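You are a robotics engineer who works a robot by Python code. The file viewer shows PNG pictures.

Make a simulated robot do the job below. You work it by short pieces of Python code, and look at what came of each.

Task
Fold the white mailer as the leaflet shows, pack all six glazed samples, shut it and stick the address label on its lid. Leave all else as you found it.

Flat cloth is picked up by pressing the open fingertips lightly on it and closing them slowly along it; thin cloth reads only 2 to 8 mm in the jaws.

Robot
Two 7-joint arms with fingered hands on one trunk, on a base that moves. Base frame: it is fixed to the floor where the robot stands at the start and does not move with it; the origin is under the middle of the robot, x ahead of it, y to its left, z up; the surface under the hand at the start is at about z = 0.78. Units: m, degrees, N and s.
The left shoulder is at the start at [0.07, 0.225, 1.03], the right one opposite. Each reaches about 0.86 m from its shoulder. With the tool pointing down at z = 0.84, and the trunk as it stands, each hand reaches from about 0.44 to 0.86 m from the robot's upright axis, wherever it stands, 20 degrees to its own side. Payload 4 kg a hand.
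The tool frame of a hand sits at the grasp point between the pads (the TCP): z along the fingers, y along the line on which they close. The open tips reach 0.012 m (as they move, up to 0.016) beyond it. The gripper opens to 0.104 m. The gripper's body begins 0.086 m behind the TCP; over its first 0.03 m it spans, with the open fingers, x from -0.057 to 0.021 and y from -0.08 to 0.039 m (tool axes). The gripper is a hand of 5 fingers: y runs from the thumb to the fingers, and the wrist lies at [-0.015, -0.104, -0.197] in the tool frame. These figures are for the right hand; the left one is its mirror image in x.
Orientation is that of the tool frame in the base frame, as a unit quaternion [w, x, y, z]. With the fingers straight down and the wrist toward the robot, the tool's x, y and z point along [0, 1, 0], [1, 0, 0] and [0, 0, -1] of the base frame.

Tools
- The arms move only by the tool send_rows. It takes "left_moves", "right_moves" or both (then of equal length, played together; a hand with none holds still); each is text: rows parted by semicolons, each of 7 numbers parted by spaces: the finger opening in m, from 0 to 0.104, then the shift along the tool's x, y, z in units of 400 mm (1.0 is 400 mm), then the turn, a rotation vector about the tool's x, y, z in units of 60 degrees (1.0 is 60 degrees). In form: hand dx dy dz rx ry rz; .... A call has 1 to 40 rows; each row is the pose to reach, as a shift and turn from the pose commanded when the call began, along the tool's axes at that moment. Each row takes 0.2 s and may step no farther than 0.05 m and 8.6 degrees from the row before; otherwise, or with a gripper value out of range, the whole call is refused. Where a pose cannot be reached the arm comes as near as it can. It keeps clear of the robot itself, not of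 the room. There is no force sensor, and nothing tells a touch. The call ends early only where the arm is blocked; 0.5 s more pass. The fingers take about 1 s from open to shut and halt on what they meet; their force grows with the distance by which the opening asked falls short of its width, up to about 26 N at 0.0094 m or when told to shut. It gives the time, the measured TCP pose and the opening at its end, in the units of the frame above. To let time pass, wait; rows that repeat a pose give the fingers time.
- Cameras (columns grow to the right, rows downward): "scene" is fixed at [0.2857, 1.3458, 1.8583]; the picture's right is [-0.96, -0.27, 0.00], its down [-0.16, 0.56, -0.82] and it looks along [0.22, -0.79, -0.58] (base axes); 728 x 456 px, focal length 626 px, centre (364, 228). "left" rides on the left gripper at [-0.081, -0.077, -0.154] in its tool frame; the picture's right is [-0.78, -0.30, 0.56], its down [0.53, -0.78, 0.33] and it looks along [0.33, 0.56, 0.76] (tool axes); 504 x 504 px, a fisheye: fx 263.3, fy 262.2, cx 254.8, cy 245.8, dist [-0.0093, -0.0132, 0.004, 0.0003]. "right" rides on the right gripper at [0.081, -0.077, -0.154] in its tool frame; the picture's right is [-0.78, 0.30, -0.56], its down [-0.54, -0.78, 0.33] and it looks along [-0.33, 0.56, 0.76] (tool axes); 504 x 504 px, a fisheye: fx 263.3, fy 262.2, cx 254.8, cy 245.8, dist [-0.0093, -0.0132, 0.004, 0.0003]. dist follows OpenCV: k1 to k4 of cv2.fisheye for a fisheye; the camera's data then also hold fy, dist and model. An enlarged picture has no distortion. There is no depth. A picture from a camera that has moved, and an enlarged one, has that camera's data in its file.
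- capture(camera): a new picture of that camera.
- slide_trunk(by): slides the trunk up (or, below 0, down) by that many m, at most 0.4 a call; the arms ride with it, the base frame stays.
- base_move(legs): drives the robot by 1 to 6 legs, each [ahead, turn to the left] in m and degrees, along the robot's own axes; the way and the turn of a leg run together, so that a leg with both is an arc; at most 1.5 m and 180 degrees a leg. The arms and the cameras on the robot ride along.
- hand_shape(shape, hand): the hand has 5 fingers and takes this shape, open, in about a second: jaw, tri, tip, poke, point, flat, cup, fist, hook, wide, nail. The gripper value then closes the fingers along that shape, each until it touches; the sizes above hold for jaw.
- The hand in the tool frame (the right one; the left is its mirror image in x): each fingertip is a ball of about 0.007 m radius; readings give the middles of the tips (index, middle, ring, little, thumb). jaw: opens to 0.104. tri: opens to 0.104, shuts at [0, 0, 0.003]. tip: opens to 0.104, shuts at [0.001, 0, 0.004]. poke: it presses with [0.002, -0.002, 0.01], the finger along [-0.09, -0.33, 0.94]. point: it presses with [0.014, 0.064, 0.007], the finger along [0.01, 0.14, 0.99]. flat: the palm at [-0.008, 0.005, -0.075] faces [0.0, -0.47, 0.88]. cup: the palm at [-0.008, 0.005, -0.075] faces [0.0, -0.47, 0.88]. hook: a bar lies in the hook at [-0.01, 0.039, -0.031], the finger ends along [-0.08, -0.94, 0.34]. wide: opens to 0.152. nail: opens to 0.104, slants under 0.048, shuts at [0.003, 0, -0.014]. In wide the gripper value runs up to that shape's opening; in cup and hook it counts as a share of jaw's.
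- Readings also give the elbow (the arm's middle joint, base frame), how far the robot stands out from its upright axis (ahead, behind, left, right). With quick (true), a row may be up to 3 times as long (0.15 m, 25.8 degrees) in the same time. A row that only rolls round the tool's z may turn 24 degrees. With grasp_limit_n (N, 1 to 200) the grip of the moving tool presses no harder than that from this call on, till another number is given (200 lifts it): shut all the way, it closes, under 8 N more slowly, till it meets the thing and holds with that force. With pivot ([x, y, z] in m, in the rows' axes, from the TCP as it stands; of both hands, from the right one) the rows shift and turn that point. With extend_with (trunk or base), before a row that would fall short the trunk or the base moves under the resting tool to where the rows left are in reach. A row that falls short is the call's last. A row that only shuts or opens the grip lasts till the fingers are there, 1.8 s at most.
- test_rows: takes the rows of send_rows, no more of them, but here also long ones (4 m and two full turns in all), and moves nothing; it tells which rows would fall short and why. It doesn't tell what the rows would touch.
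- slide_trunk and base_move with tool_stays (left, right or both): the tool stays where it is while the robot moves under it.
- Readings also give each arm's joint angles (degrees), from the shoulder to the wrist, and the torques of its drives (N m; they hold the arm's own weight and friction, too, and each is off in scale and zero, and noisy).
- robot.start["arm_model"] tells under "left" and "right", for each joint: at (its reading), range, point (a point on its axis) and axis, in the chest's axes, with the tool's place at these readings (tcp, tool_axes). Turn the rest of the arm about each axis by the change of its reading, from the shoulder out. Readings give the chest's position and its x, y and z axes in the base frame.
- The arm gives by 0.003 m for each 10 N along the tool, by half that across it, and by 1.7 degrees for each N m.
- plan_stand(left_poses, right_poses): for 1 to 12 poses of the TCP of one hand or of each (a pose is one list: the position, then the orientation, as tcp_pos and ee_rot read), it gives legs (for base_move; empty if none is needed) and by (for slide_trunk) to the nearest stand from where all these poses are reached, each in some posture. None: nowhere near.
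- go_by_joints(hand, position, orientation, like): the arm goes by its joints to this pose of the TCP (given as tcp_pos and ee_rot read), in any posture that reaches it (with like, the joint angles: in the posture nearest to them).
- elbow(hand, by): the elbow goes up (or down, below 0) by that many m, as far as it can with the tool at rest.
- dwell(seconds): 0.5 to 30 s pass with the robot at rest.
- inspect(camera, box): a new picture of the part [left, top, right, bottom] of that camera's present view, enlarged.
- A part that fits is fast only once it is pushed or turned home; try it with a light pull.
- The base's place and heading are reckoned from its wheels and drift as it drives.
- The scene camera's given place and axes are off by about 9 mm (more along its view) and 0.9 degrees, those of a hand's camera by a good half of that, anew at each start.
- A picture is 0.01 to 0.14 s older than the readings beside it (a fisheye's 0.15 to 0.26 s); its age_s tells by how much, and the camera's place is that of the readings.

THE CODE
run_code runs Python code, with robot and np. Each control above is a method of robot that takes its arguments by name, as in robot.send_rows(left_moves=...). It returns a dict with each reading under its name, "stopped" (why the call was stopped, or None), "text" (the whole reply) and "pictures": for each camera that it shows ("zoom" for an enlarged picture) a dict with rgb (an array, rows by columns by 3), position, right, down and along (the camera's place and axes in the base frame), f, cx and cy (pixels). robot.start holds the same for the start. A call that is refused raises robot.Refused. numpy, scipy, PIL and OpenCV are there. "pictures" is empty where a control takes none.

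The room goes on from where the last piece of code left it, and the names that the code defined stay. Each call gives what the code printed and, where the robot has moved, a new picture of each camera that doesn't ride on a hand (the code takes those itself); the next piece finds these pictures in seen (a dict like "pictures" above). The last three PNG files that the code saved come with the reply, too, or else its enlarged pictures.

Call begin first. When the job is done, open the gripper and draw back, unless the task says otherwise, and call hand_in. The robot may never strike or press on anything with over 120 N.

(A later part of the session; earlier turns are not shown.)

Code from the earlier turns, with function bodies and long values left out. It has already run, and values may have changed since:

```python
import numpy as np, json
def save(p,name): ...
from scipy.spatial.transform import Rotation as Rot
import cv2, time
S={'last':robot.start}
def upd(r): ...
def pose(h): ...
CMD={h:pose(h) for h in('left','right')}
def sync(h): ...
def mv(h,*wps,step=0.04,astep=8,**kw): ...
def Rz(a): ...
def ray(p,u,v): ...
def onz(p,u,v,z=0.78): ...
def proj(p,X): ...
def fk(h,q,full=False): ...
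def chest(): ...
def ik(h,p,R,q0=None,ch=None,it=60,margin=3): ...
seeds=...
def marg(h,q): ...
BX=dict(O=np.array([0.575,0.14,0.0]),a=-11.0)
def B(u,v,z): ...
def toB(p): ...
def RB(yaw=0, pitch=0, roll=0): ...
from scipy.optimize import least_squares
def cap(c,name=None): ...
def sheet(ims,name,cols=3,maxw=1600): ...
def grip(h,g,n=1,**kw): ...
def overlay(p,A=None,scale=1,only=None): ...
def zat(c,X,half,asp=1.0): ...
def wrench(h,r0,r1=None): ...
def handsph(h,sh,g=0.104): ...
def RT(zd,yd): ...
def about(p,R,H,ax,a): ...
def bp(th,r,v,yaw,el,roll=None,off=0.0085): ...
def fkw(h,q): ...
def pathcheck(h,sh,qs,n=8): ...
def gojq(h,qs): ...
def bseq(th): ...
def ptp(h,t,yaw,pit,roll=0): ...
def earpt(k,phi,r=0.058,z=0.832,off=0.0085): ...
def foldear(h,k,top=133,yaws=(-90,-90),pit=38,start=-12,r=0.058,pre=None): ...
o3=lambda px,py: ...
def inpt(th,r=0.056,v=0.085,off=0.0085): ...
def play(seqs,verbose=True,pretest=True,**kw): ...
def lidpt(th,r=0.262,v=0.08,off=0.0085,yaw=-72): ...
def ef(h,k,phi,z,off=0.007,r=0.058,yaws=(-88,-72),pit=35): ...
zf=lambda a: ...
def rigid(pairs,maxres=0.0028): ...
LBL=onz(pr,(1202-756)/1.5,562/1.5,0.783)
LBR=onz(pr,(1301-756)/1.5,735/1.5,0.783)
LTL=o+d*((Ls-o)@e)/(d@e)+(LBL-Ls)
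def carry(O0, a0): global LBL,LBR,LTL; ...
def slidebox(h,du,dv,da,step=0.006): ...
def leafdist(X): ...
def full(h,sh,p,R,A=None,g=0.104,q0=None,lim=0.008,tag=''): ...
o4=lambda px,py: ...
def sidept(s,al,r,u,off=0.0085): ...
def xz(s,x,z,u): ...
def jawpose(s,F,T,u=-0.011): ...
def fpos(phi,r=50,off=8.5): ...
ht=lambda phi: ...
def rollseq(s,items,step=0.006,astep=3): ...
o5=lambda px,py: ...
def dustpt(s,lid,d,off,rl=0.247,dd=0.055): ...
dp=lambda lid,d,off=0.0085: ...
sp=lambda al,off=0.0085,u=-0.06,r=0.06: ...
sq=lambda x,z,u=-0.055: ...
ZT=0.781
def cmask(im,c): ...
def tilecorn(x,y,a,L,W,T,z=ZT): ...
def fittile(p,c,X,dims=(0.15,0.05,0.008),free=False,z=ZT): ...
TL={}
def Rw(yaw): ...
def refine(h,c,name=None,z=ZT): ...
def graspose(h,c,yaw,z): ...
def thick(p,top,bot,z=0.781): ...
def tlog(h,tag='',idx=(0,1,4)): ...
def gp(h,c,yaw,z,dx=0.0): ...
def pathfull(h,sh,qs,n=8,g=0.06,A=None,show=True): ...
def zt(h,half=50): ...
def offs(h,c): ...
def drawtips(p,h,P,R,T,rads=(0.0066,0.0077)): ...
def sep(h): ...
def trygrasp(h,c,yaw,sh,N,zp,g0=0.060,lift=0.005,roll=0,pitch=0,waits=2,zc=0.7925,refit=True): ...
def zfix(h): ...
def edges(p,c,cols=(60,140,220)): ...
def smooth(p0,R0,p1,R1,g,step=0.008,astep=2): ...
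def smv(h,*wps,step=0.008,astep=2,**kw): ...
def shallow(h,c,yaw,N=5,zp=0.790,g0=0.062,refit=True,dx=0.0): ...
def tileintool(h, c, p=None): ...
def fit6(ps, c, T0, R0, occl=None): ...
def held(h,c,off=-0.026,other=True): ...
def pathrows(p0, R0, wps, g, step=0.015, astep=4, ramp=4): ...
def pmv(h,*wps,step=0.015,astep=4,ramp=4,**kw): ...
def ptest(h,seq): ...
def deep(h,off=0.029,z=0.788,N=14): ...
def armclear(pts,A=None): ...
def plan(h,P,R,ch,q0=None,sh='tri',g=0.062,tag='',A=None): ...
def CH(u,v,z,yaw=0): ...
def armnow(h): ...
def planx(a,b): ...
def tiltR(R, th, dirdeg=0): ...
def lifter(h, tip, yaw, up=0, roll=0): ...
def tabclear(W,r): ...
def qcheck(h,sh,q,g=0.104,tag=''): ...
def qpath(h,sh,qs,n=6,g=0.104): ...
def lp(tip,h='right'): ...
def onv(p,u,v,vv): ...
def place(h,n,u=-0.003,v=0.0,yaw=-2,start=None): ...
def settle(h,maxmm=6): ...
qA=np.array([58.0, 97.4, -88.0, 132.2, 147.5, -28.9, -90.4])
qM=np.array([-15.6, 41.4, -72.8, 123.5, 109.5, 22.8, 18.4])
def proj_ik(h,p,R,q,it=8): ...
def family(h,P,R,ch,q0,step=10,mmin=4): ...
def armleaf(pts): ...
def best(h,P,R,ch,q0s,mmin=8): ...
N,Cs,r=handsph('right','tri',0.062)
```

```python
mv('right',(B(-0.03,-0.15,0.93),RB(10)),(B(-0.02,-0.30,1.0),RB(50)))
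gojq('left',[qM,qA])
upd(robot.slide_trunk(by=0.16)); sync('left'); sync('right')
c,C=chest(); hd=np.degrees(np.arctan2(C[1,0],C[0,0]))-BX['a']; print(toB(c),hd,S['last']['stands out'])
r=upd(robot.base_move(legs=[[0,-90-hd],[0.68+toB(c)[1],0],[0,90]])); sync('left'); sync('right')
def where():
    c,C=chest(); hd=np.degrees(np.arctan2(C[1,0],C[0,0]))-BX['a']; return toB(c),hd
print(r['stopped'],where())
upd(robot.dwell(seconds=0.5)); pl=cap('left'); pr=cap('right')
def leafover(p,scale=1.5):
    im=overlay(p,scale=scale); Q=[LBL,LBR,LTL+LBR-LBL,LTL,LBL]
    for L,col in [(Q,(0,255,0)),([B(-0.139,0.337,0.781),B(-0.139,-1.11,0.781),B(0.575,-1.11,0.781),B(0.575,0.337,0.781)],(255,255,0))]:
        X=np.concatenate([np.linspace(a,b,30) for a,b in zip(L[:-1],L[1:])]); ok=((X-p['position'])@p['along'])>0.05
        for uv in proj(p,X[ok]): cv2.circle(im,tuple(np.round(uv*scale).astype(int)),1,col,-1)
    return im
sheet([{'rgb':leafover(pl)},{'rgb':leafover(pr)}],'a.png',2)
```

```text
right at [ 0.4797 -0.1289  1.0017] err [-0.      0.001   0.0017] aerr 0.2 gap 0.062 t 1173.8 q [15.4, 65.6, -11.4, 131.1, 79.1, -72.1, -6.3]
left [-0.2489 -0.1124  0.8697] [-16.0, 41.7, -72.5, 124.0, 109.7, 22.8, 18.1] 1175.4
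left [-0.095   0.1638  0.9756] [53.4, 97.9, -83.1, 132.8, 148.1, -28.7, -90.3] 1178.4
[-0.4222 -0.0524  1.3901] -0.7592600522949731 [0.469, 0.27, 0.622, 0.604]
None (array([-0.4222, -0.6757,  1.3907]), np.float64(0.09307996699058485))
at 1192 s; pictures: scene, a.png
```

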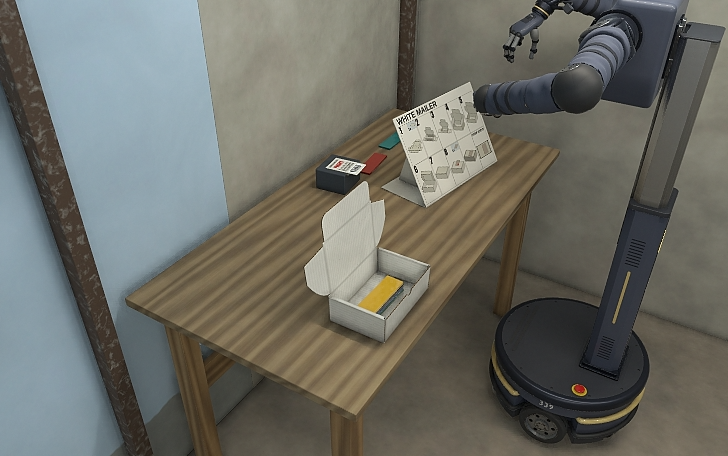

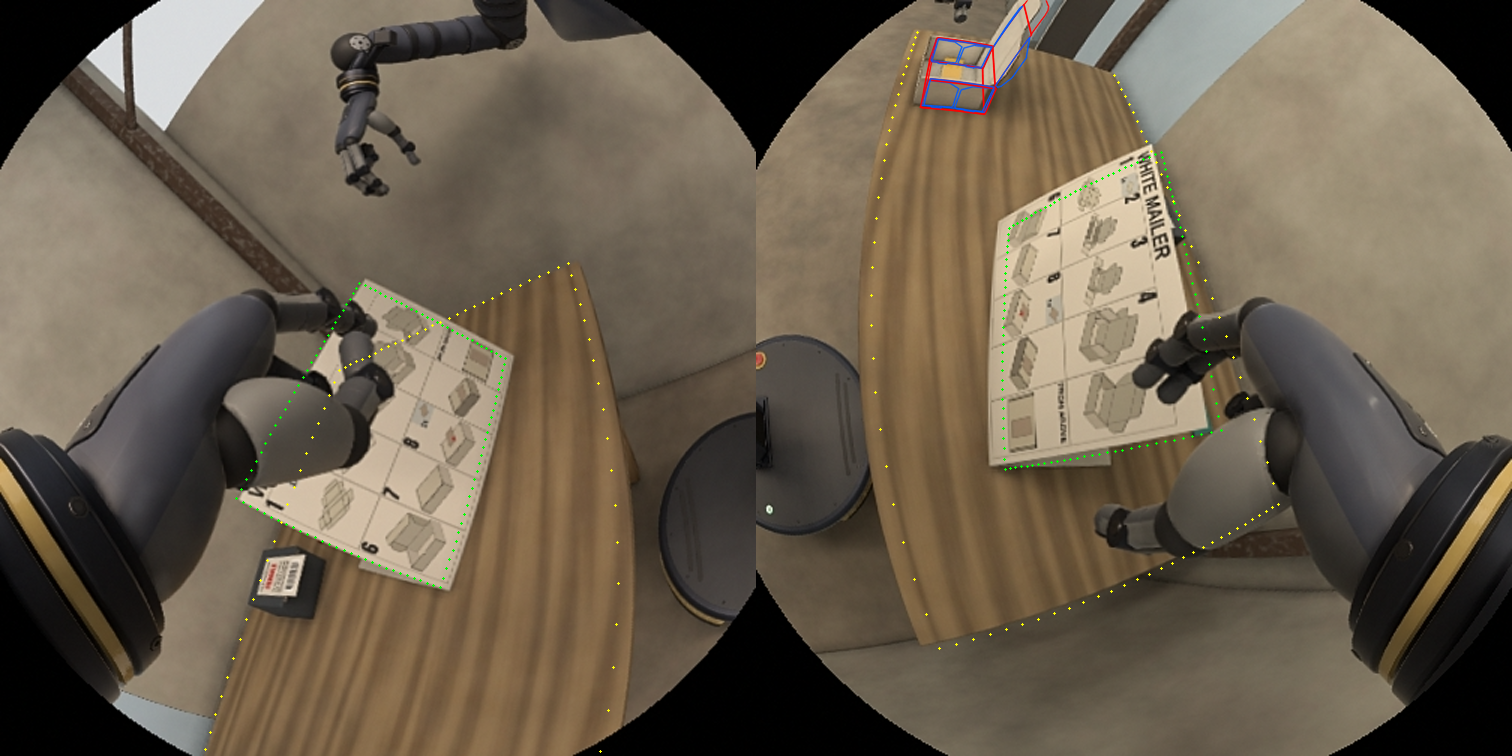

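```python
LM={'LBL':toB(LBL),'LBR':toB(LBR),'LTL':toB(LTL),'LTR':toB(LTL+LBR-LBL),'FL':np.array([-0.1385,0.337,0.781]),'FR':np.array([-0.1395,-1.108,0.781])}
def reloc(obs,lines=(),apply=True):
    # obs: (picture,u,v,box-frame point); lines: (picture,u,v) on the table's front edge
    O0,a0=BX['O'].copy(),BX['a']; c=chest()[0]*[1,1,0]
    def T(x): a=a0+x[2]; O=c+Rz(x[2])@(O0-c)+[x[0],x[1],0]; return O,a
    def f(x):
        O,a=T(x); r=[]
        for p,u,v,X in obs:
            W=O+Rz(a)@np.array(X); o,d=ray(p,u,v); r+=list(np.cross(W-o,d)*1000)
        for p,u,v in lines: r.append(((Rz(-a)@(onz(p,u,v,0.781)-O))[0]+0.139)*1000)
        return np.array(r)
    s=least_squares(f,np.zeros(3),x_scale=[1e-3,1e-3,0.1],loss='soft_l1',f_scale=2); O,a=T(s.x)
    n=len(obs); print('shift',np.round(s.x[:2]*1000,1),'turn %.2f'%s.x[2],'res',np.round(np.linalg.norm(s.fun[:3*n].reshape(-1,3),axis=1),1),np.round(s.fun[3*n:],1))
    if apply:
        BX['O'],BX['a']=O,a; carry(O0,a0)
        for k in TL: TL[k]=np.r_[(O+Rz(a-a0)@(np.r_[TL[k][:2],0]-O0))[:2],TL[k][2]+a-a0]
k=1/1.5
reloc([(pr,(989-756)*k,465*k,LM['LBR']),(pr,(998-756)*k,221*k,LM['LBL']),(pr,(1152-756)*k,143*k,LM['LTL']),(pl,449*k,590*k,LM['LBL']),(pl,514*k,356*k,LM['LBR']),(pl,366*k,279*k,LM['LTR']),(pr,(920-756)*k,643*k,LM['FR'])],
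      [(pr,(861-756)*k,300*k),(pr,(886-756)*k,520*k),(pl,633*k,600*k),(pl,623*k,720*k)])
print(where())
for p in (pl,pr): p['rgb']=p['rgb']
sheet([{'rgb':leafover(pl)},{'rgb':leafover(pr)}],'a.png',2)
```

```text
shift [-15.7  15.9] turn -0.28 res [1.  4.9 5.  3.8 4.  2.  1.4] [ 2.5  5.6 -0.2 -0.9]
(array([-0.4027, -0.6871,  1.3907]), np.float64(0.3222675329192537))
at 1192 s; pictures: a.png
```

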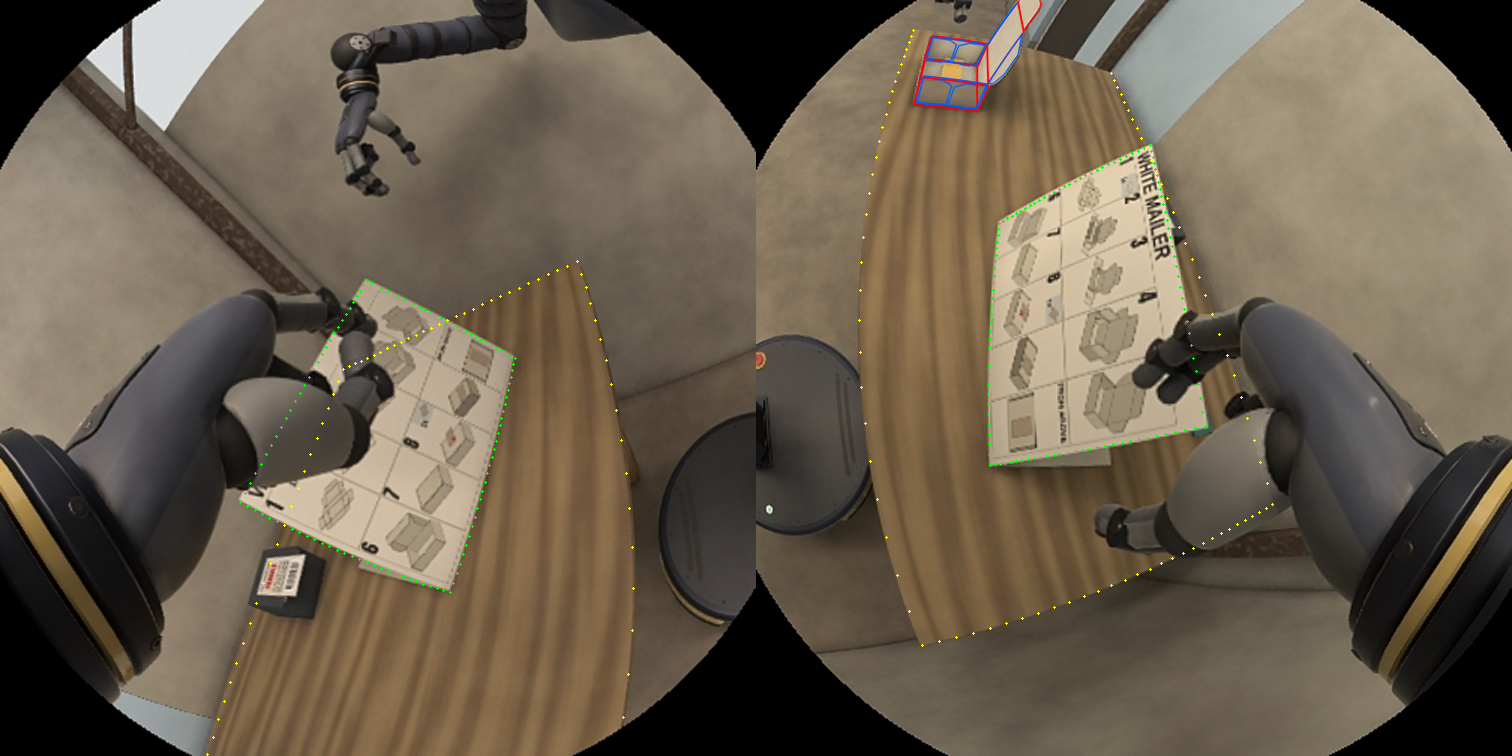

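```python
r=upd(robot.base_move(legs=[[0.22,0],[0,40]])); sync('left'); sync('right'); print(r['stopped'],where())
upd(robot.dwell(seconds=0.5)); pl=cap('left'); pr=cap('right')
sheet([{'rgb':leafover(pl)},{'rgb':leafover(pr)}],'a.png',2); print(toB(pose('right')[0]),toB(pose('left')[0]))
```

```text
None (array([-0.1845, -0.6869,  1.3919]), np.float64(39.794096458582345))
[ 0.2833 -0.6134  1.162 ] [-0.0766 -0.3086  1.1351]
at 1196 s; pictures: scene, a.png
```

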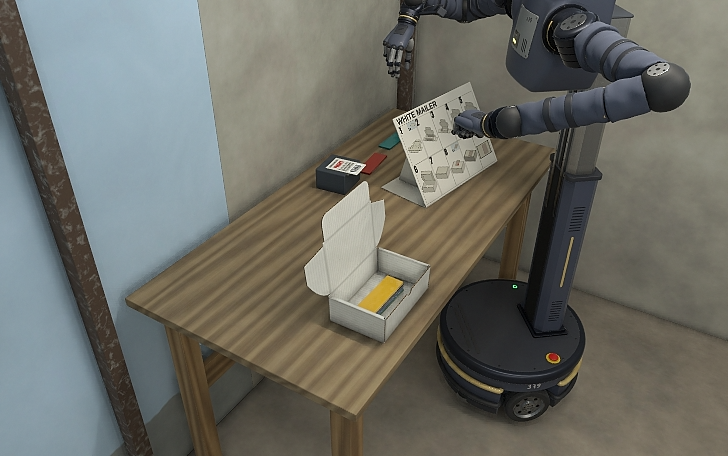

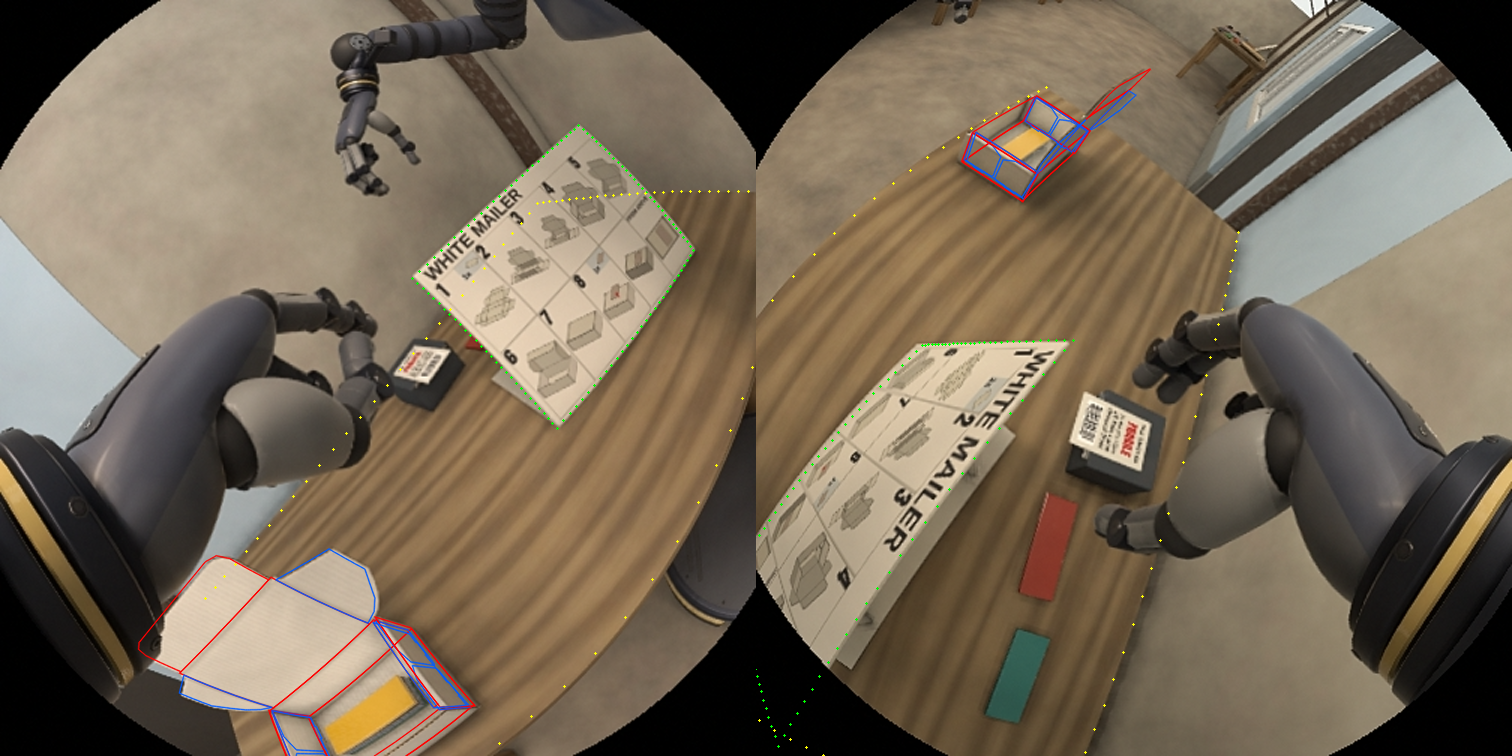

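```python
h='right'; ims=[]
for c,X in [('red',B(0.395,-0.637,0.787)),('teal',B(0.42,-0.847,0.787))]:
    p=zat(h,X,50); x,im=fittile(p,c,np.r_[X[:2],0],dims=(0.1495,0.0495,0.006),z=ZT+0.002); TL[c]=x; print(toB(np.r_[x[:2],0]),x[2]-BX['a']); ims.append({'rgb':im})
sheet(ims,'a.png',2)
print('foot',toB(onz(pr,(1015-756)*k,435*k,0.783)),toB(onz(pr,(851-756)*k,669*k,0.783)),'disp',toB(onz(pr,(1066-756)*k,470*k,0.781)),toB(onz(pr,(1140-756)*k,495*k,0.781)))
ch=(chest()[0]-[0,0,0.07],chest()[1]); q=np.array(S['last']['right_joint angles']); print(q)
for u,v,z,yw in [(0.40,-0.72,1.15,50),(0.43,-0.80,1.05,10),(0.42,-0.847,0.86,-1),(0.42,-0.847,0.792,-1),(0.42,-0.93,0.792,25),(0.38,-1.0,0.792,70),(0.28,-1.02,0.792,88),(0.15,-1.02,0.792,90),(0.05,-1.02,0.792,90),(0.0,-1.02,0.792,90),(0.0,-1.02,0.90,90)]:
    q=plan(h,B(u,v,z),RB(yw),ch,q)
```

```text
red [ 0.7744 -0.5598 80.2962] med px 0.6
[ 0.3982 -0.6424  0.    ] 96.0987481434765
teal [ 0.7441 -0.7613 74.2055] med px 0.6
[ 0.4239 -0.8446  0.    ] 90.00802012699315
foot [ 0.2879 -0.5165  0.783 ] [ 0.2117 -0.9311  0.783 ] disp [ 0.3795 -0.5244  0.781 ] [ 0.5118 -0.5045  0.781 ]
[ 15.6  65.6 -11.5 131.2  79.1 -72.3  -6. ]
 [ 0.4  -0.72  1.15] [-16  73  32 125  75 -77  15] m19 arm(box,leaf) (667, 'dR', 163) handleaf 189 elb [ 0.21 -1.06  1.23] {}
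 [ 0.43 -0.8   1.05] [-26  57  31 126  40 -81  44] m17 arm(box,leaf) (667, 'dR', 110) handleaf 185 elb [ 0.15 -1.07  1.16] {}
 [ 0.42  -0.847  0.86 ] [-28  38  17 109  15 -60  47] m35 arm(box,leaf) (667, 'dR', -6) handleaf 87 elb [ 0.06 -1.04  1.09] {}
 [ 0.42  -0.847  0.792] [-24  33  13  98  10 -50  46] m41 arm(box,leaf) (667, 'dR', -24) handleaf 98 elb [ 0.06 -1.02  1.06] {}
 [ 0.42  -0.93   0.792] [-43  59   7  87  50 -16  20] m22 arm(box,leaf) (667, 'dR', 86) handleaf 132 elb [ 0.12 -1.1   1.19] {}
 [ 0.38  -1.     0.792] [-26  82 -42  66  14  39  45] m40 arm(box,leaf) (667, 'dR', 164) handleaf 168 elb [ 0.21 -1.07  1.26] {}
 [ 0.28  -1.02   0.792] [-28  87 -57  75  27  45  17] m38 arm(box,leaf) (667, 'dR', 163) handleaf 175 elb [ 0.22 -1.07  1.29] {}
 [ 0.15  -1.02   0.792] [-27  88 -76  90  52  45 -17] m39 arm(box,leaf) (667, 'dR', 143) handleaf 94 elb [ 0.22 -1.07  1.29] {}
 [ 0.05  -1.02   0.792] [-27  83 -88  96  65  49 -38] m38 arm(box,leaf) (667, 'dR', 151) handleaf 66 elb [ 0.2  -1.08  1.27] {}
 [ 0.    -1.02   0.792] [-28  78 -93  97  70  53 -47] m38 arm(box,leaf) (667, 'dR', 158) handleaf 75 elb [ 0.19 -1.09  1.25] {}
 [ 0.   -1.02  0.9 ] [ -30   93 -101  114   69   60  -53] m30 arm(box,leaf) (667, 'dR', 192) handleaf 88 elb [ 0.22 -1.07  1.32] {}
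at 1196 s; pictures: a.png
```

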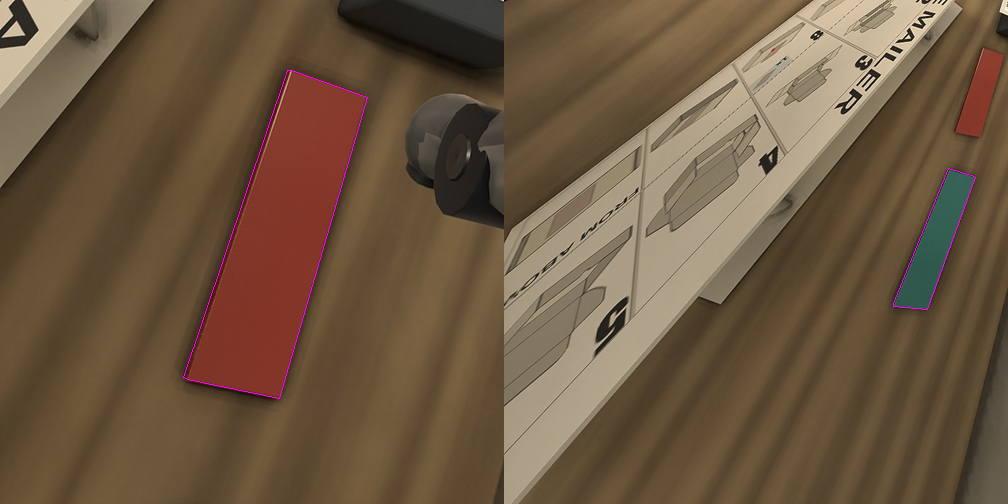

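```python
def withq3(h,P,R,q3,ch=None,q0=(40,40,-80,90,30,-55,75)):
    f=family(h,P,R,ch or chest(),list(q0),step=4); return min(f,key=lambda x:abs(x[0][2]-q3))[0]
qU=withq3(h,B(0.43,-0.80,0.98),RB(5),-75); qpath(h,'tri',[np.array(S['last']['right_joint angles']),qU],6,g=0.062); print(marg(h,qU))
q=qU
for u,v,z,yw in [(0.43,-0.80,0.91,5),(0.424,-0.845,0.86,0),(0.424,-0.845,0.792,0),(0.42,-0.90,0.792,25),(0.40,-0.96,0.792,50),(0.36,-1.0,0.792,75),(0.28,-1.02,0.792,88),(0.15,-1.02,0.792,90),(0.05,-1.02,0.792,90),(-0.03,-1.02,0.792,90)]:
    q=plan(h,B(u,v,z),RB(yw),ch,q)
```

```text
[ 19  69 -22 128  69 -68  12] [ 0.306 -0.622  1.125] tab midD 330 armtab 445 arm (627, 'dR', 202) leaf 96 {}
 [ 21  73 -33 126  59 -65  29] [ 0.334 -0.64   1.088] tab midD 291 armtab 462 arm (616, 'dR', 214) leaf 96 {}
 [ 24  77 -43 123  50 -61  47] [ 0.362 -0.667  1.054] tab midD 257 armtab 429 arm (614, 'dR', 198) leaf 110 {}
 [ 27  80 -54 120  40 -57  64] [ 0.389 -0.704  1.024] tab idxD 228 armtab 397 arm (622, 'dR', 175) leaf 135 {}
 [ 30  84 -64 117  30 -53  82] [ 0.413 -0.749  0.999] tab idxD 205 armtab 367 arm (641, 'dR', 157) leaf 133 {}
 [ 33  88 -75 114  20 -49  99] [ 0.43 -0.8   0.98] tab midD 188 armtab 341 arm (670, 'dR', 143) leaf 140 {}
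29.69130790051284
 [ 0.43 -0.8   0.91] [ 32  88 -74 114  20 -49  99] m29 arm(box,leaf) (654, 'dR', 103) handleaf 104 elb [ 0.24 -1.05  1.3 ] {}
 [ 0.424 -0.845  0.86 ] [ 24  86 -76 108  11 -45 112] m35 arm(box,leaf) (667, 'dR', 87) handleaf 91 elb [ 0.24 -1.05  1.29] {}
 [ 0.424 -0.845  0.792] [ 18  77 -73  97   3 -43 116] m47 arm(box,leaf) (667, 'dR', 72) handleaf 102 elb [ 0.24 -1.04  1.23] {}
 [ 0.42  -0.9    0.792] [  0  83 -62  90 -32 -17 131] m40 arm(box,leaf) (667, 'dR', 99) handleaf 127 elb [ 0.23 -1.06  1.26] {}
 [ 0.4   -0.96   0.792] [ -6  87 -65  88 -90 -17 169] UNREACH 0.019 arm(box,leaf) (667, 'dR', 116) handleaf 128 elb [ 0.23 -1.06  1.29] {}
 [ 0.36  -1.     0.792] [ -63   97  -26   90 -108  -35  169] UNREACH 0.039 arm(box,leaf) (667, 'dR', 133) handleaf 166 elb [ 0.25 -1.04  1.32] {}
 [ 0.28  -1.02   0.792] [ -63   96  -34   88 -124  -43  169] UNREACH 0.027 arm(box,leaf) (667, 'dR', 146) handleaf 175 elb [ 0.24 -1.05  1.32] {}
 [ 0.15  -1.02   0.792] [ -28   88  -75   90 -128  -45  163] m8 arm(box,leaf) (667, 'dR', 143) handleaf 94 elb [ 0.22 -1.07  1.29] {}
 [ 0.05  -1.02   0.792] [ -25   83  -91   96 -115  -50  142] m30 arm(box,leaf) (667, 'dR', 150) handleaf 66 elb [ 0.2  -1.08  1.27] {}
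 [-0.03  -1.02   0.792] [ -27   75  -98   97 -107  -55  128] m39 arm(box,leaf) (667, 'dR', 161) handleaf 85 elb [ 0.18 -1.09  1.23] {}
at 1196 s; pictures: none, as the robot has not moved
```

```python
def clr(h,sh='tri'):
    c,C=chest(); q=S['last'][h+'_joint angles']; pts=fk(h,q,True)[2]@C.T+c; P,R=pose(h); N,Cs,r=handsph(h,sh,0.062)
    a,b=armleaf(pts)*1000,(leafdist(P+Cs@R.T)-r).min()*1000
    print('   at',np.round(toB(P),3),'q',np.round(q).astype(int),'arm %d hand %d'%(a,b),'chest z %.3f'%c[2]); return min(a,b)
qU=withq3(h,B(0.43,-0.80,0.98),RB(5),-65)
gojq(h,[qU]); clr(h)
upd(robot.slide_trunk(by=-0.07)); sync('left'); sync('right'); clr(h)
mv(h,(B(0.424,-0.845,0.86),RB(0)),step=0.025,verbose=False); assert clr(h)>50
shallow(h,'teal',0); clr(h); save(zfix(h),'a.png')
```

```text
right [ 0.43   -0.8002  0.9788] [12.0, 87.2, -53.4, 114.4, 20.0, -49.5, 98.4] 1199.7
   at [ 0.43  -0.8    0.979] q [ 12  87 -53 114  20 -50  98] arm 144 hand 139 chest z 1.392
   at [ 0.43  -0.8    0.911] q [ 10  87 -52 114  20 -50  98] arm 105 hand 105 chest z 1.326
   at [ 0.422 -0.845  0.859] q [  5  85 -55 108  11 -46 109] arm 87 hand 89 chest z 1.326
teal [ 0.7427 -0.7599 73.88  ] med px 0.5
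down tcpz 10.5 tipz [6.1 6.7 7.6] tool [[8.2, 37.3, 4.4], [-9.7, 38.3, 3.9], [0.8, -39.2, 2.8]] gap 0.062
   F [-2.7 -1.7  8.7]
shut tcpz 10.6 tipz [6.6 6.6 7.3] tool [[9.0, 29.2, 4.1], [-9.2, 30.4, 4.1], [0.3, -33.4, 3.2]] gap 0.0479
   F [ 0.5 -0.   5.5] sep 62.6
   at [ 0.423 -0.845  0.792] q [  4  74 -56  96   4 -44 110] arm 68 hand 101 chest z 1.325
at 1207 s; pictures: scene, a.png
```

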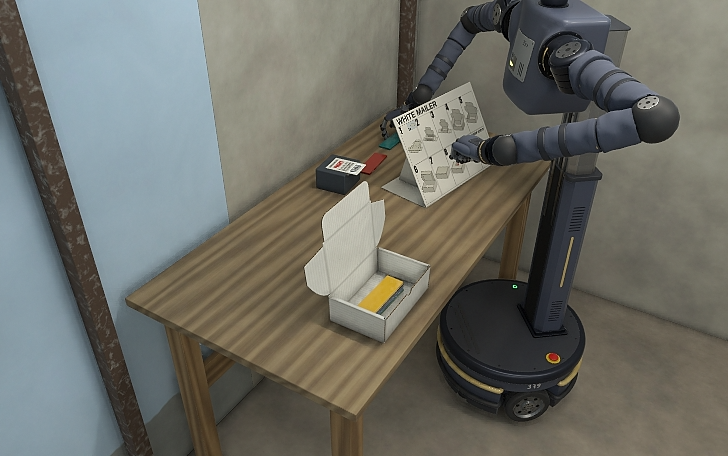

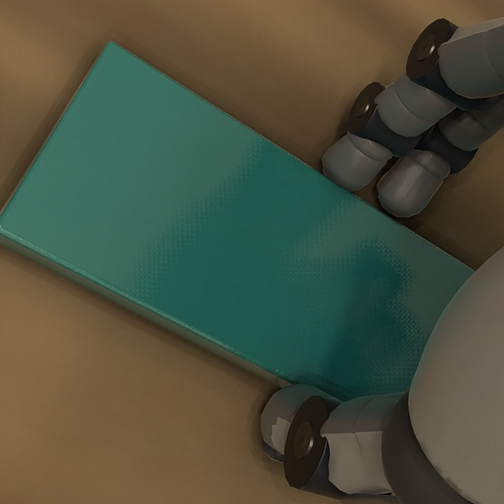

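```python
zs=0.7915
p,R=CMD[h]; p=p.copy(); p[2]=zs
pmv(h,(p,R),(B(0.43,-0.90,zs),RB(0)),step=0.008,verbose=False); clr(h)
pmv(h,(B(0.43,-0.96,zs),RB(5)),step=0.008,verbose=False); clr(h); print(sep(h))
rest=[(B(0.42,-0.98,zs),RB(40)),(B(0.37,-1.005,zs),RB(75)),(B(0.28,-1.02,zs),RB(88)),(B(0.15,-1.02,zs),RB(90)),(B(-0.03,-1.02,zs),RB(90))]
print(ptest(h,pathrows(*CMD[h],rest,0.0,0.009,3)))
f=family(h,*CMD[h],chest(),S['last']['right_joint angles']); f.sort(key=lambda x:x[0][2])
for q,pts in f: print(np.round(q).astype(int),round(armleaf(pts)*1000),np.round(toB(pts[3]),2))
```

```text
at [ 0.429 -0.9    0.792] q [ -2  79 -55  93   0 -35 118] arm 84 hand 117 chest z 1.325
   at [ 0.429 -0.96   0.792] q [-11  84 -54  88 -18 -24 134] arm 109 hand 133 chest z 1.325
60.400000000000006
True
[  67   82 -142   88  -28  -28  156] 114 [ 0.26 -1.03  1.29]
[  61   83 -135   88  -27  -27  154] 114 [ 0.26 -1.04  1.29]
[  55   83 -127   88  -26  -27  152] 114 [ 0.25 -1.04  1.28]
[  49   84 -120   88  -26  -27  150] 113 [ 0.25 -1.05  1.28]
[  42   84 -113   88  -25  -26  148] 113 [ 0.25 -1.05  1.28]
[  36   84 -105   88  -24  -26  146] 112 [ 0.24 -1.05  1.28]
[ 29  84 -98  88 -24 -26 145] 112 [ 0.24 -1.05  1.28]
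[ 22  84 -91  88 -23 -25 143] 112 [ 0.24 -1.05  1.28]
[ 16  84 -83  88 -22 -25 142] 111 [ 0.24 -1.06  1.28]
[  9  84 -76  88 -21 -25 140] 111 [ 0.23 -1.06  1.27]
[  2  84 -69  88 -21 -25 139] 110 [ 0.23 -1.06  1.27]
[ -4  84 -62  88 -20 -24 137] 110 [ 0.23 -1.06  1.27]
[-10  83 -54  88 -19 -24 135] 109 [ 0.22 -1.07  1.27]
[-17  83 -47  88 -18 -24 132] 109 [ 0.22 -1.07  1.27]
[-23  82 -40  88 -16 -23 129] 108 [ 0.22 -1.07  1.26]
[-28  81 -33  88 -14 -23 126] 107 [ 0.21 -1.08  1.26]
[-33  79 -26  88 -12 -22 121] 106 [ 0.2  -1.08  1.26]
[-37  77 -20  88  -9 -22 116] 104 [ 0.19 -1.08  1.25]
[-40  75 -15  88  -5 -22 109] 102 [ 0.18 -1.09  1.24]
[-42  73 -10  88  -1 -22 102] 100 [ 0.17 -1.09  1.24]
[-43  70  -6  88   3 -22  94] 98 [ 0.16 -1.09  1.23]
[-43  67  -2  88   8 -22  87] 96 [ 0.15 -1.1   1.22]
[-44  64   1  88  12 -23  79] 93 [ 0.14 -1.1   1.21]
[-43  61   4  88  16 -23  71] 90 [ 0.13 -1.1   1.2 ]
[-43  58   7  88  20 -24  63] 86 [ 0.12 -1.1   1.19]
[-42  55  10  88  24 -26  55] 81 [ 0.1  -1.1   1.17]
[-41  51  13  88  27 -27  47] 76 [ 0.09 -1.09  1.16]
[-39  47  16  88  30 -29  39] 70 [ 0.08 -1.08  1.14]
[-37  43  20  88  32 -32  31] 64 [ 0.06 -1.08  1.13]
[-35  39  23  88  33 -34  24] 57 [ 0.05 -1.06  1.11]
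[-32  35  27  88  34 -37  17] 50 [ 0.04 -1.05  1.09]
[-30  31  31  88  34 -40  10] 41 [ 0.03 -1.03  1.07]
[-27  26  35  88  34 -43   3] 31 [ 0.03 -1.01  1.06]
[-23  22  39  88  33 -46  -3] 19 [ 0.02 -0.99  1.04]
[-19  18  44  88  32 -49 -10] 6 [ 0.02 -0.96  1.03]
[-15  15  48  88  31 -52 -16] -7 [ 0.02 -0.94  1.02]
[-11  11  53  88  29 -55 -22] -24 [ 0.03 -0.91  1.01]
[ -7   8  58  88  27 -57 -28] -40 [ 0.03 -0.88  1.  ]
[ -2   6  63  88  24 -60 -34] -45 [ 0.04 -0.86  1.  ]
[  2   4  69  88  22 -62 -39] -50 [ 0.06 -0.83  1.  ]
[  7   2  74  88  19 -64 -45] -49 [ 0.07 -0.81  1.  ]
[ 12   1  80  88  16 -65 -51] -43 [ 0.09 -0.79  1.  ]
[ 17   0  85  88  13 -67 -57] -41 [ 0.1  -0.77  1.01]
at 1212 s; pictures: scene
```

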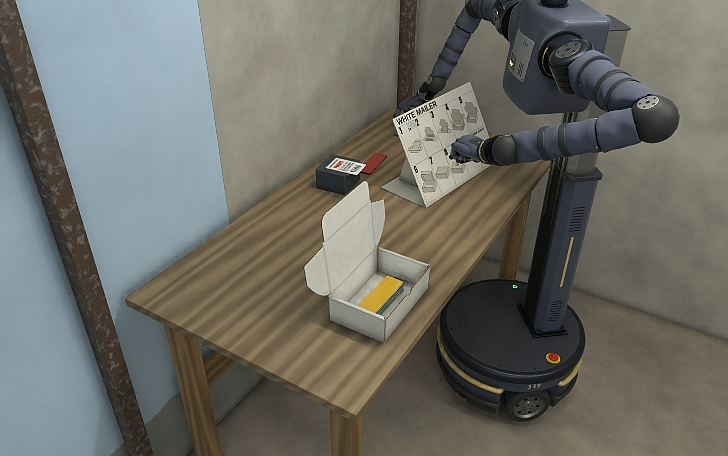

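```python
for w in [(B(0.425,-0.975,zs),RB(22)),(B(0.42,-0.985,zs),RB(42)),(B(0.38,-1.005,zs),RB(72)),(B(0.29,-1.02,zs),RB(88)),(B(0.17,-1.02,zs),RB(90))]:
    pmv(h,w,step=0.009,astep=3,ramp=3,verbose=False); c_=clr(h); print(sep(h)); assert c_>55 and sep(h)>56
save(zfix(h),'a.png')
```

```text
at [ 0.423 -0.975  0.792] q [-14  85 -55  82 -66 -16 169] arm 132 hand 142 chest z 1.325
60.5
   at [ 0.418 -0.986  0.792] q [-42  54  18  74 -72  29 120] arm 122 hand 144 chest z 1.321
62.6
   at [ 0.378 -1.005  0.792] q [-39  52  22  65 -65  55  83] arm 134 hand 173 chest z 1.321
60.699999999999996
   at [ 0.287 -1.02   0.791] q [-52  47  28  74 -66  61  69] arm 150 hand 175 chest z 1.322
60.699999999999996
   at [ 0.168 -1.02   0.793] q [-58  24  42  89 -84  69  68] arm 153 hand 102 chest z 1.322
60.699999999999996
at 1226 s; pictures: scene, a.png
```

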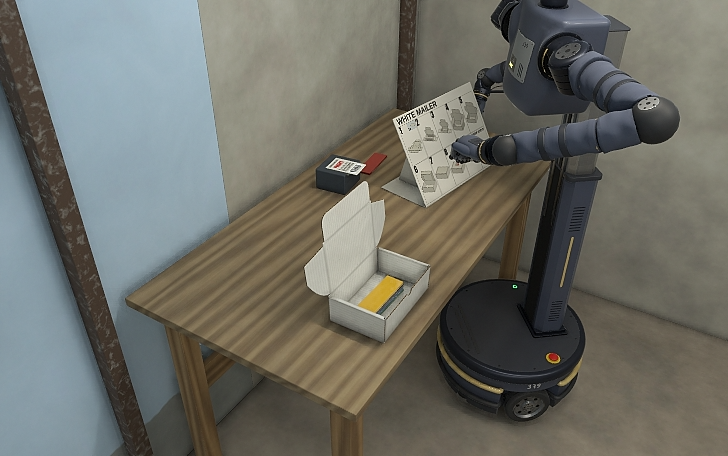

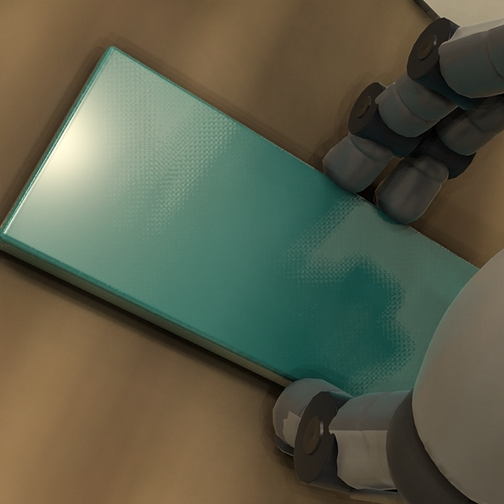

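```python
print(toB(S['last']['right_elbow']))
r=upd(robot.elbow(hand=h,by=0.15)); clr(h); print(toB(r['right_elbow']),sep(h))
for w in [(B(0.06,-1.02,zs),RB(90)),(B(-0.035,-1.02,zs),RB(90))]:
    pmv(h,w,step=0.009,astep=3,ramp=3,verbose=False); c_=clr(h); print(sep(h)); assert c_>50
save(zfix(h),'a.png')
```

```text
[-0.0788 -1.0828  1.1512]
   at [ 0.168 -1.019  0.793] q [-66  34  32  89 -70  57  64] arm 159 hand 102 chest z 1.323
[-0.0477 -1.1153  1.2011] 61.199999999999996
   at [ 0.06  -1.018  0.793] q [-64   8  45  96 -88  72  59] arm 175 hand 65 chest z 1.323
60.400000000000006
   at [-0.036 -1.018  0.793] q [-67  -6  49  97 -92  77  47] arm 214 hand 86 chest z 1.322
60.8
at 1233 s; pictures: scene, a.png
```

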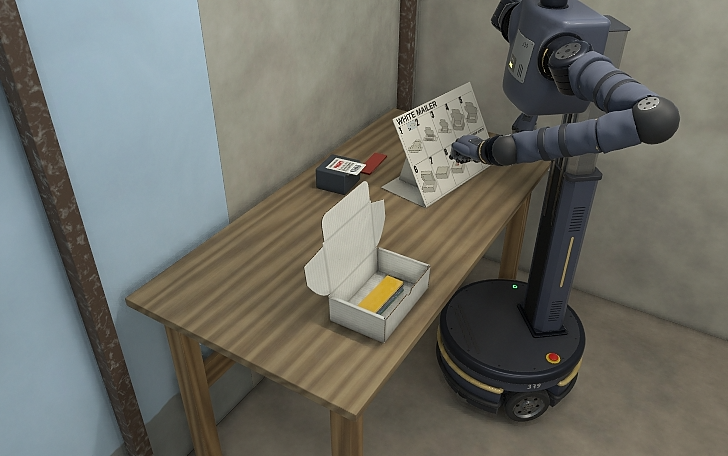

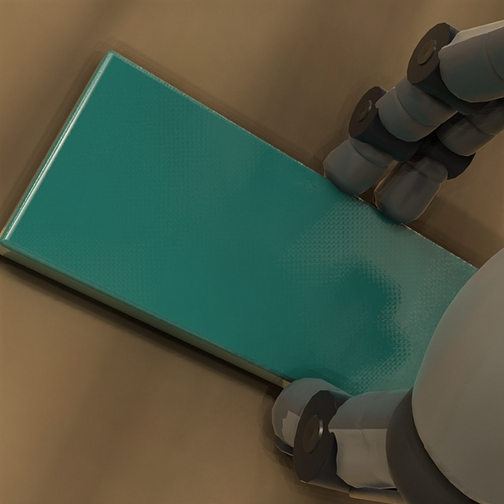

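```python
mv(h,(B(-0.035,-1.02,0.7895),RB(90)),verbose=False); grip(h,0.062,3,verbose=False,grasp_limit_n=200)
TL['teal']=np.r_[pose(h)[0][:2],BX['a']]
for w in [(B(-0.02,-1.02,0.825),RB(90)),(B(0.15,-1.025,0.83),RB(90)),(B(0.33,-1.02,0.85),RB(85)),(B(0.42,-0.98,0.92),RB(60))]:
    mv(h,w,step=0.03,verbose=False); assert clr(h)>50
qn=np.array(S['last']['right_joint angles'])
qU=withq3(h,B(0.44,-0.80,0.92),RB(6),-90); qpath(h,'tri',[qn,qU],6,g=0.062)
q=qU
for P,R in [gp(h,'red',6,0.87,-0.05),gp(h,'red',6,0.792,-0.05),gp(h,'red',6,0.792,-0.0)]:
    f=family(h,P,R,chest(),qU); f.sort(key=lambda x:x[0][2]); print(np.round(toB(P),3),round((leafdist(P+handsph(h,'tri',0.062)[1]@R.T)-handsph(h,'tri',0.062)[2]).min()*1000),' '.join('%d:%d'%(q[2],armleaf(pts)*1000) for q,pts in f[::2]))
```

```text
at [-0.02  -1.019  0.826] q [-66  -8  54 103 -94  82  52] arm 212 hand 85 chest z 1.323
   at [ 0.15  -1.024  0.832] q [-54  14  55  97 -93  84  70] arm 157 hand 84 chest z 1.322
   at [ 0.329 -1.02   0.849] q [-36  36  51  78 -94  85  82] arm 122 hand 169 chest z 1.323
   at [ 0.42  -0.978  0.92 ] q [ -30   40   52   86 -100   77  117] arm 105 hand 147 chest z 1.323
 [-17  48  29  91 -80  56 114] [ 0.488 -0.769  0.992] tab thD 186 armtab 276 arm (667, 'dR', 65) leaf 158 {}
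 [ -4  56   5  95 -59  36 110] [ 0.485 -0.624  1.067] tab thD 253 armtab 302 arm (667, 'dR', 74) leaf 154 {}
 [ 10  64 -18 100 -39  15 107] [ 0.472 -0.555  1.098] tab thD 281 armtab 318 arm (649, 'dR', 108) leaf 144 {}
 [ 23  72 -42 104 -18  -6 103] [ 0.477 -0.557  1.068] tab thD 255 armtab 312 arm (622, 'dR', 144) leaf 136 {}
 [ 36  80 -66 109   2 -27 100] [ 0.484 -0.642  0.994] tab thD 191 armtab 297 arm (629, 'dR', 142) leaf 126 {}
 [ 49  88 -89 114  23 -48  96] [ 0.44 -0.8   0.92] tab midD 128 armtab 281 arm (661, 'dR', 117) leaf 118 {}
[ 0.403 -0.692  0.87 ] 49 -142:48 -128:48 -114:48 -99:48 -84:48 -69:48 -55:48 -40:47 -27:29 -15:-11 -5:-43 3:-44 12:-44 20:-44 30:-43 40:-35
[ 0.403 -0.692  0.792] 62 -143:54 -129:54 -115:53 -100:51 -85:48 -70:42 -55:33 -41:13 -27:-21 -15:-51 -4:-48 5:-49 14:-41 24:-45 35:-36
[ 0.398 -0.642  0.792] 49 -142:41 -128:42 -114:42 -99:40 -84:37 -70:32 -55:19 -41:-7 -28:-51 -16:-46 -5:-45 5:-41 15:-43 26:-38
at 1242 s; pictures: scene
```

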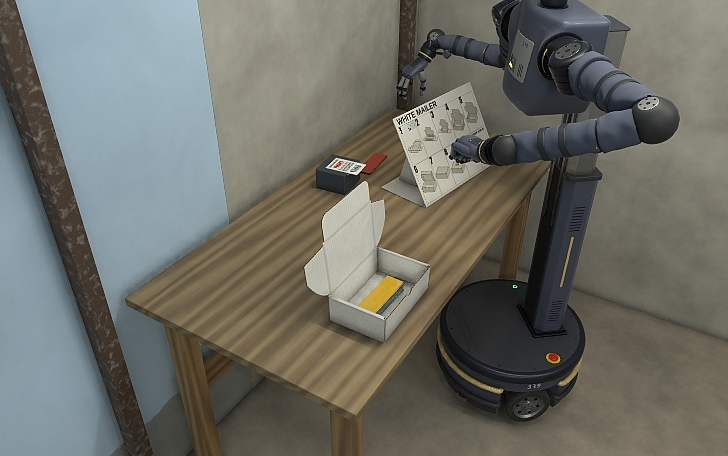

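```python
r=upd(robot.elbow(hand=h,by=0.2)); clr(h); print(toB(r['right_elbow']))
qn=np.array(S['last']['right_joint angles'])
def qpath2(h,qs,n=6,sh='tri'):
    for a,b in zip(qs[:-1],qs[1:]):
        for s in np.linspace(0,1,n+1)[1:]:
            q=np.array(a)*(1-s)+np.array(b)*s; P,R=fkw(h,q); N,Cs,r=handsph(h,sh,0.062); W=P+Cs@R.T; c,C=chest(); pts=fk(h,q,True)[2]@C.T+c; Wb=np.array([toB(w) for w in W])
            print(np.round(q).astype(int),np.round(toB(P),3),'maxu %.3f low %.3f'%((Wb[:,0]+r).max(),(Wb[:,2]-r).min()),'arm %d hand %d'%(armleaf(pts)*1000,(leafdist(W)-r).min()*1000))
qU=withq3(h,B(0.42,-0.93,0.92),RB(5),-75); qpath2(h,[qn,qU])
```

```text
at [ 0.42  -0.978  0.92 ] q [-66  61  44  86 -63  45 112] arm 187 hand 146 chest z 1.323
[ 0.1018 -1.1256  1.2524]
[-52  68  24  90 -52  33 113] [ 0.428 -0.852  0.908] maxu 0.491 low 0.893 arm 146 hand 123
[-38  75   4  95 -42  21 115] [ 0.425 -0.77   0.911] maxu 0.490 low 0.894 arm 133 hand 109
[-24  83 -16  99 -31   8 116] [ 0.422 -0.738  0.914] maxu 0.488 low 0.897 arm 135 hand 100
[-10  90 -36 103 -20  -4 118] [ 0.427 -0.759  0.913] maxu 0.491 low 0.899 arm 138 hand 101
[  3  97 -56 107  -9 -16 120] [ 0.433 -0.826  0.913] maxu 0.494 low 0.902 arm 134 hand 111
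[ 17 104 -76 112   1 -28 121] [ 0.42 -0.93  0.92] maxu 0.479 low 0.909 arm 122 hand 122
at 1243 s; pictures: scene
```

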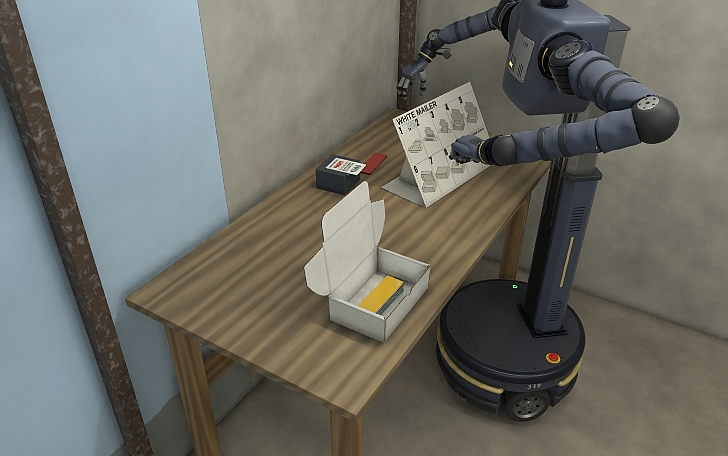

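```python
gojq(h,[qU]); clr(h)
grip(h,0.076,2,verbose=False)
mv(h,(B(0.44,-0.82,0.87),RB(12)),step=0.025,verbose=False); assert clr(h)>55
r=upd(robot.elbow(hand=h,by=0.05)); clr(h)
pg,Rg=gp(h,'red',6,0.83,-0.05); Rg=Rz(15)@Rg
mv(h,(pg+Rz(BX['a'])@[0.02,-0.05,0.01],Rg),step=0.02,verbose=False); assert clr(h)>50
upd(robot.dwell(seconds=0.5)); p=zat(h,np.r_[TL['red'][:2],0.787],90); x,im=fittile(p,'red',TL['red'],dims=(0.1495,0.0495,0.006),z=ZT+0.002); print(toB(np.r_[x[:2],0]),x[2]-BX['a']); TL['red']=x
pl=cap('left'); sheet([{'rgb':im},{'rgb':cv2.resize(leafover(pl),(504,504))}],'a.png',2)
```

```text
right [ 0.4207 -0.9297  0.9201] [19.8, 101.4, -78.9, 109.6, -0.9, -28.3, 122.0] 1247.5
   at [ 0.421 -0.93   0.92 ] q [ 20 101 -79 110  -1 -28 122] arm 124 hand 124 chest z 1.339
   at [ 0.44  -0.819  0.87 ] q [ 22  84 -70 104  11 -37 100] arm 111 hand 111 chest z 1.339
   at [ 0.44 -0.82  0.87] q [  80   81 -136  103    5  -36  114] arm 112 hand 111 chest z 1.342
   at [ 0.424 -0.743  0.838] q [  69   71 -125  101    4  -38  113] arm 89 hand 83 chest z 1.335
red [ 0.7747 -0.5585 80.2541] med px 0.6
[ 0.3981 -0.6411  0.    ] 96.05664156913896
at 1254 s; pictures: scene, a.png
```

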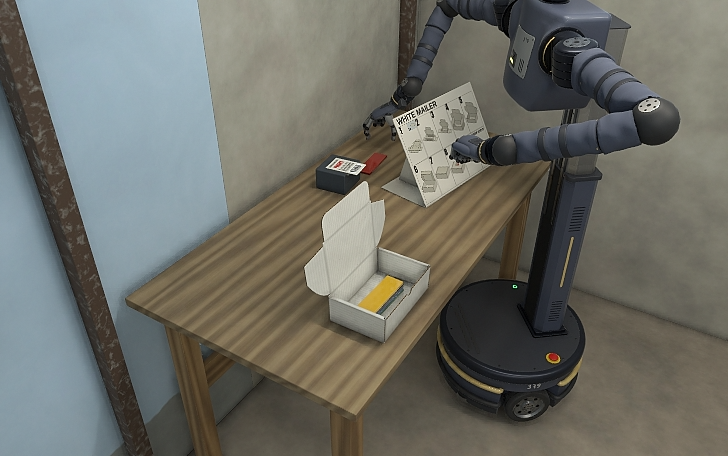

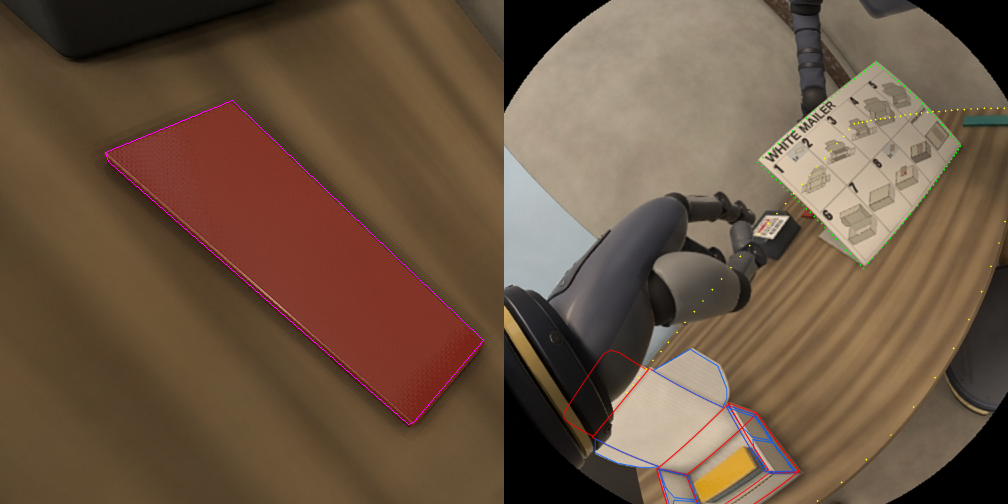

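```python
pg,Rg=gp(h,'red',6,0.81,-0.045); Rg=Rz(6)@Rg
mv(h,(pg,Rg),step=0.015,verbose=False); assert clr(h)>42
upd(robot.dwell(seconds=0.5)); r0=dict(S['last']); pg[2]=0.7905
mv(h,(pg,Rg),step=0.005,verbose=False); tlog(h,'down'); print(np.round(wrench(h,r0),1)); clr(h)
grip(h,0.0,6,grasp_limit_n=5,verbose=False); tlog(h,'shut'); ims=[zfix(h)]
pmv(h,(np.r_[pg[:2],zs],Rg),(B(0.415,-0.76,zs),RB(10)),step=0.008,verbose=False); clr(h)
pmv(h,(B(0.425,-0.93,zs),RB(5)),step=0.009,verbose=False); clr(h); print(sep(h)); ims.append(zfix(h)); sheet(ims,'a.png',2)
```

```text
at [ 0.404 -0.685  0.809] q [  63   59 -120   98    9  -51  121] arm 55 hand 58 chest z 1.335
down tcpz 10.3 tipz [6.7 6.5 6.9] tool [[9.1, 44.9, 3.9], [-8.4, 44.2, 4.0], [0.2, -45.3, 3.1]] gap 0.0745
[-1.5 -2.4  8.3]
   at [ 0.404 -0.686  0.791] q [  60   57 -120   95    7  -50  123] arm 55 hand 65 chest z 1.335
shut tcpz 10.7 tipz [6.7 6.6 7.1] tool [[8.7, 30.7, 4.2], [-8.3, 28.0, 4.2], [-0.4, -35.0, 3.5]] gap 0.0488
   at [ 0.417 -0.759  0.791] q [  57   66 -118   95    1  -44  125] arm 73 hand 88 chest z 1.335
   at [ 0.425 -0.929  0.791] q [  46   81 -116   89  -19  -30  144] arm 100 hand 122 chest z 1.338
61.6
at 1267 s; pictures: scene, a.png
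```

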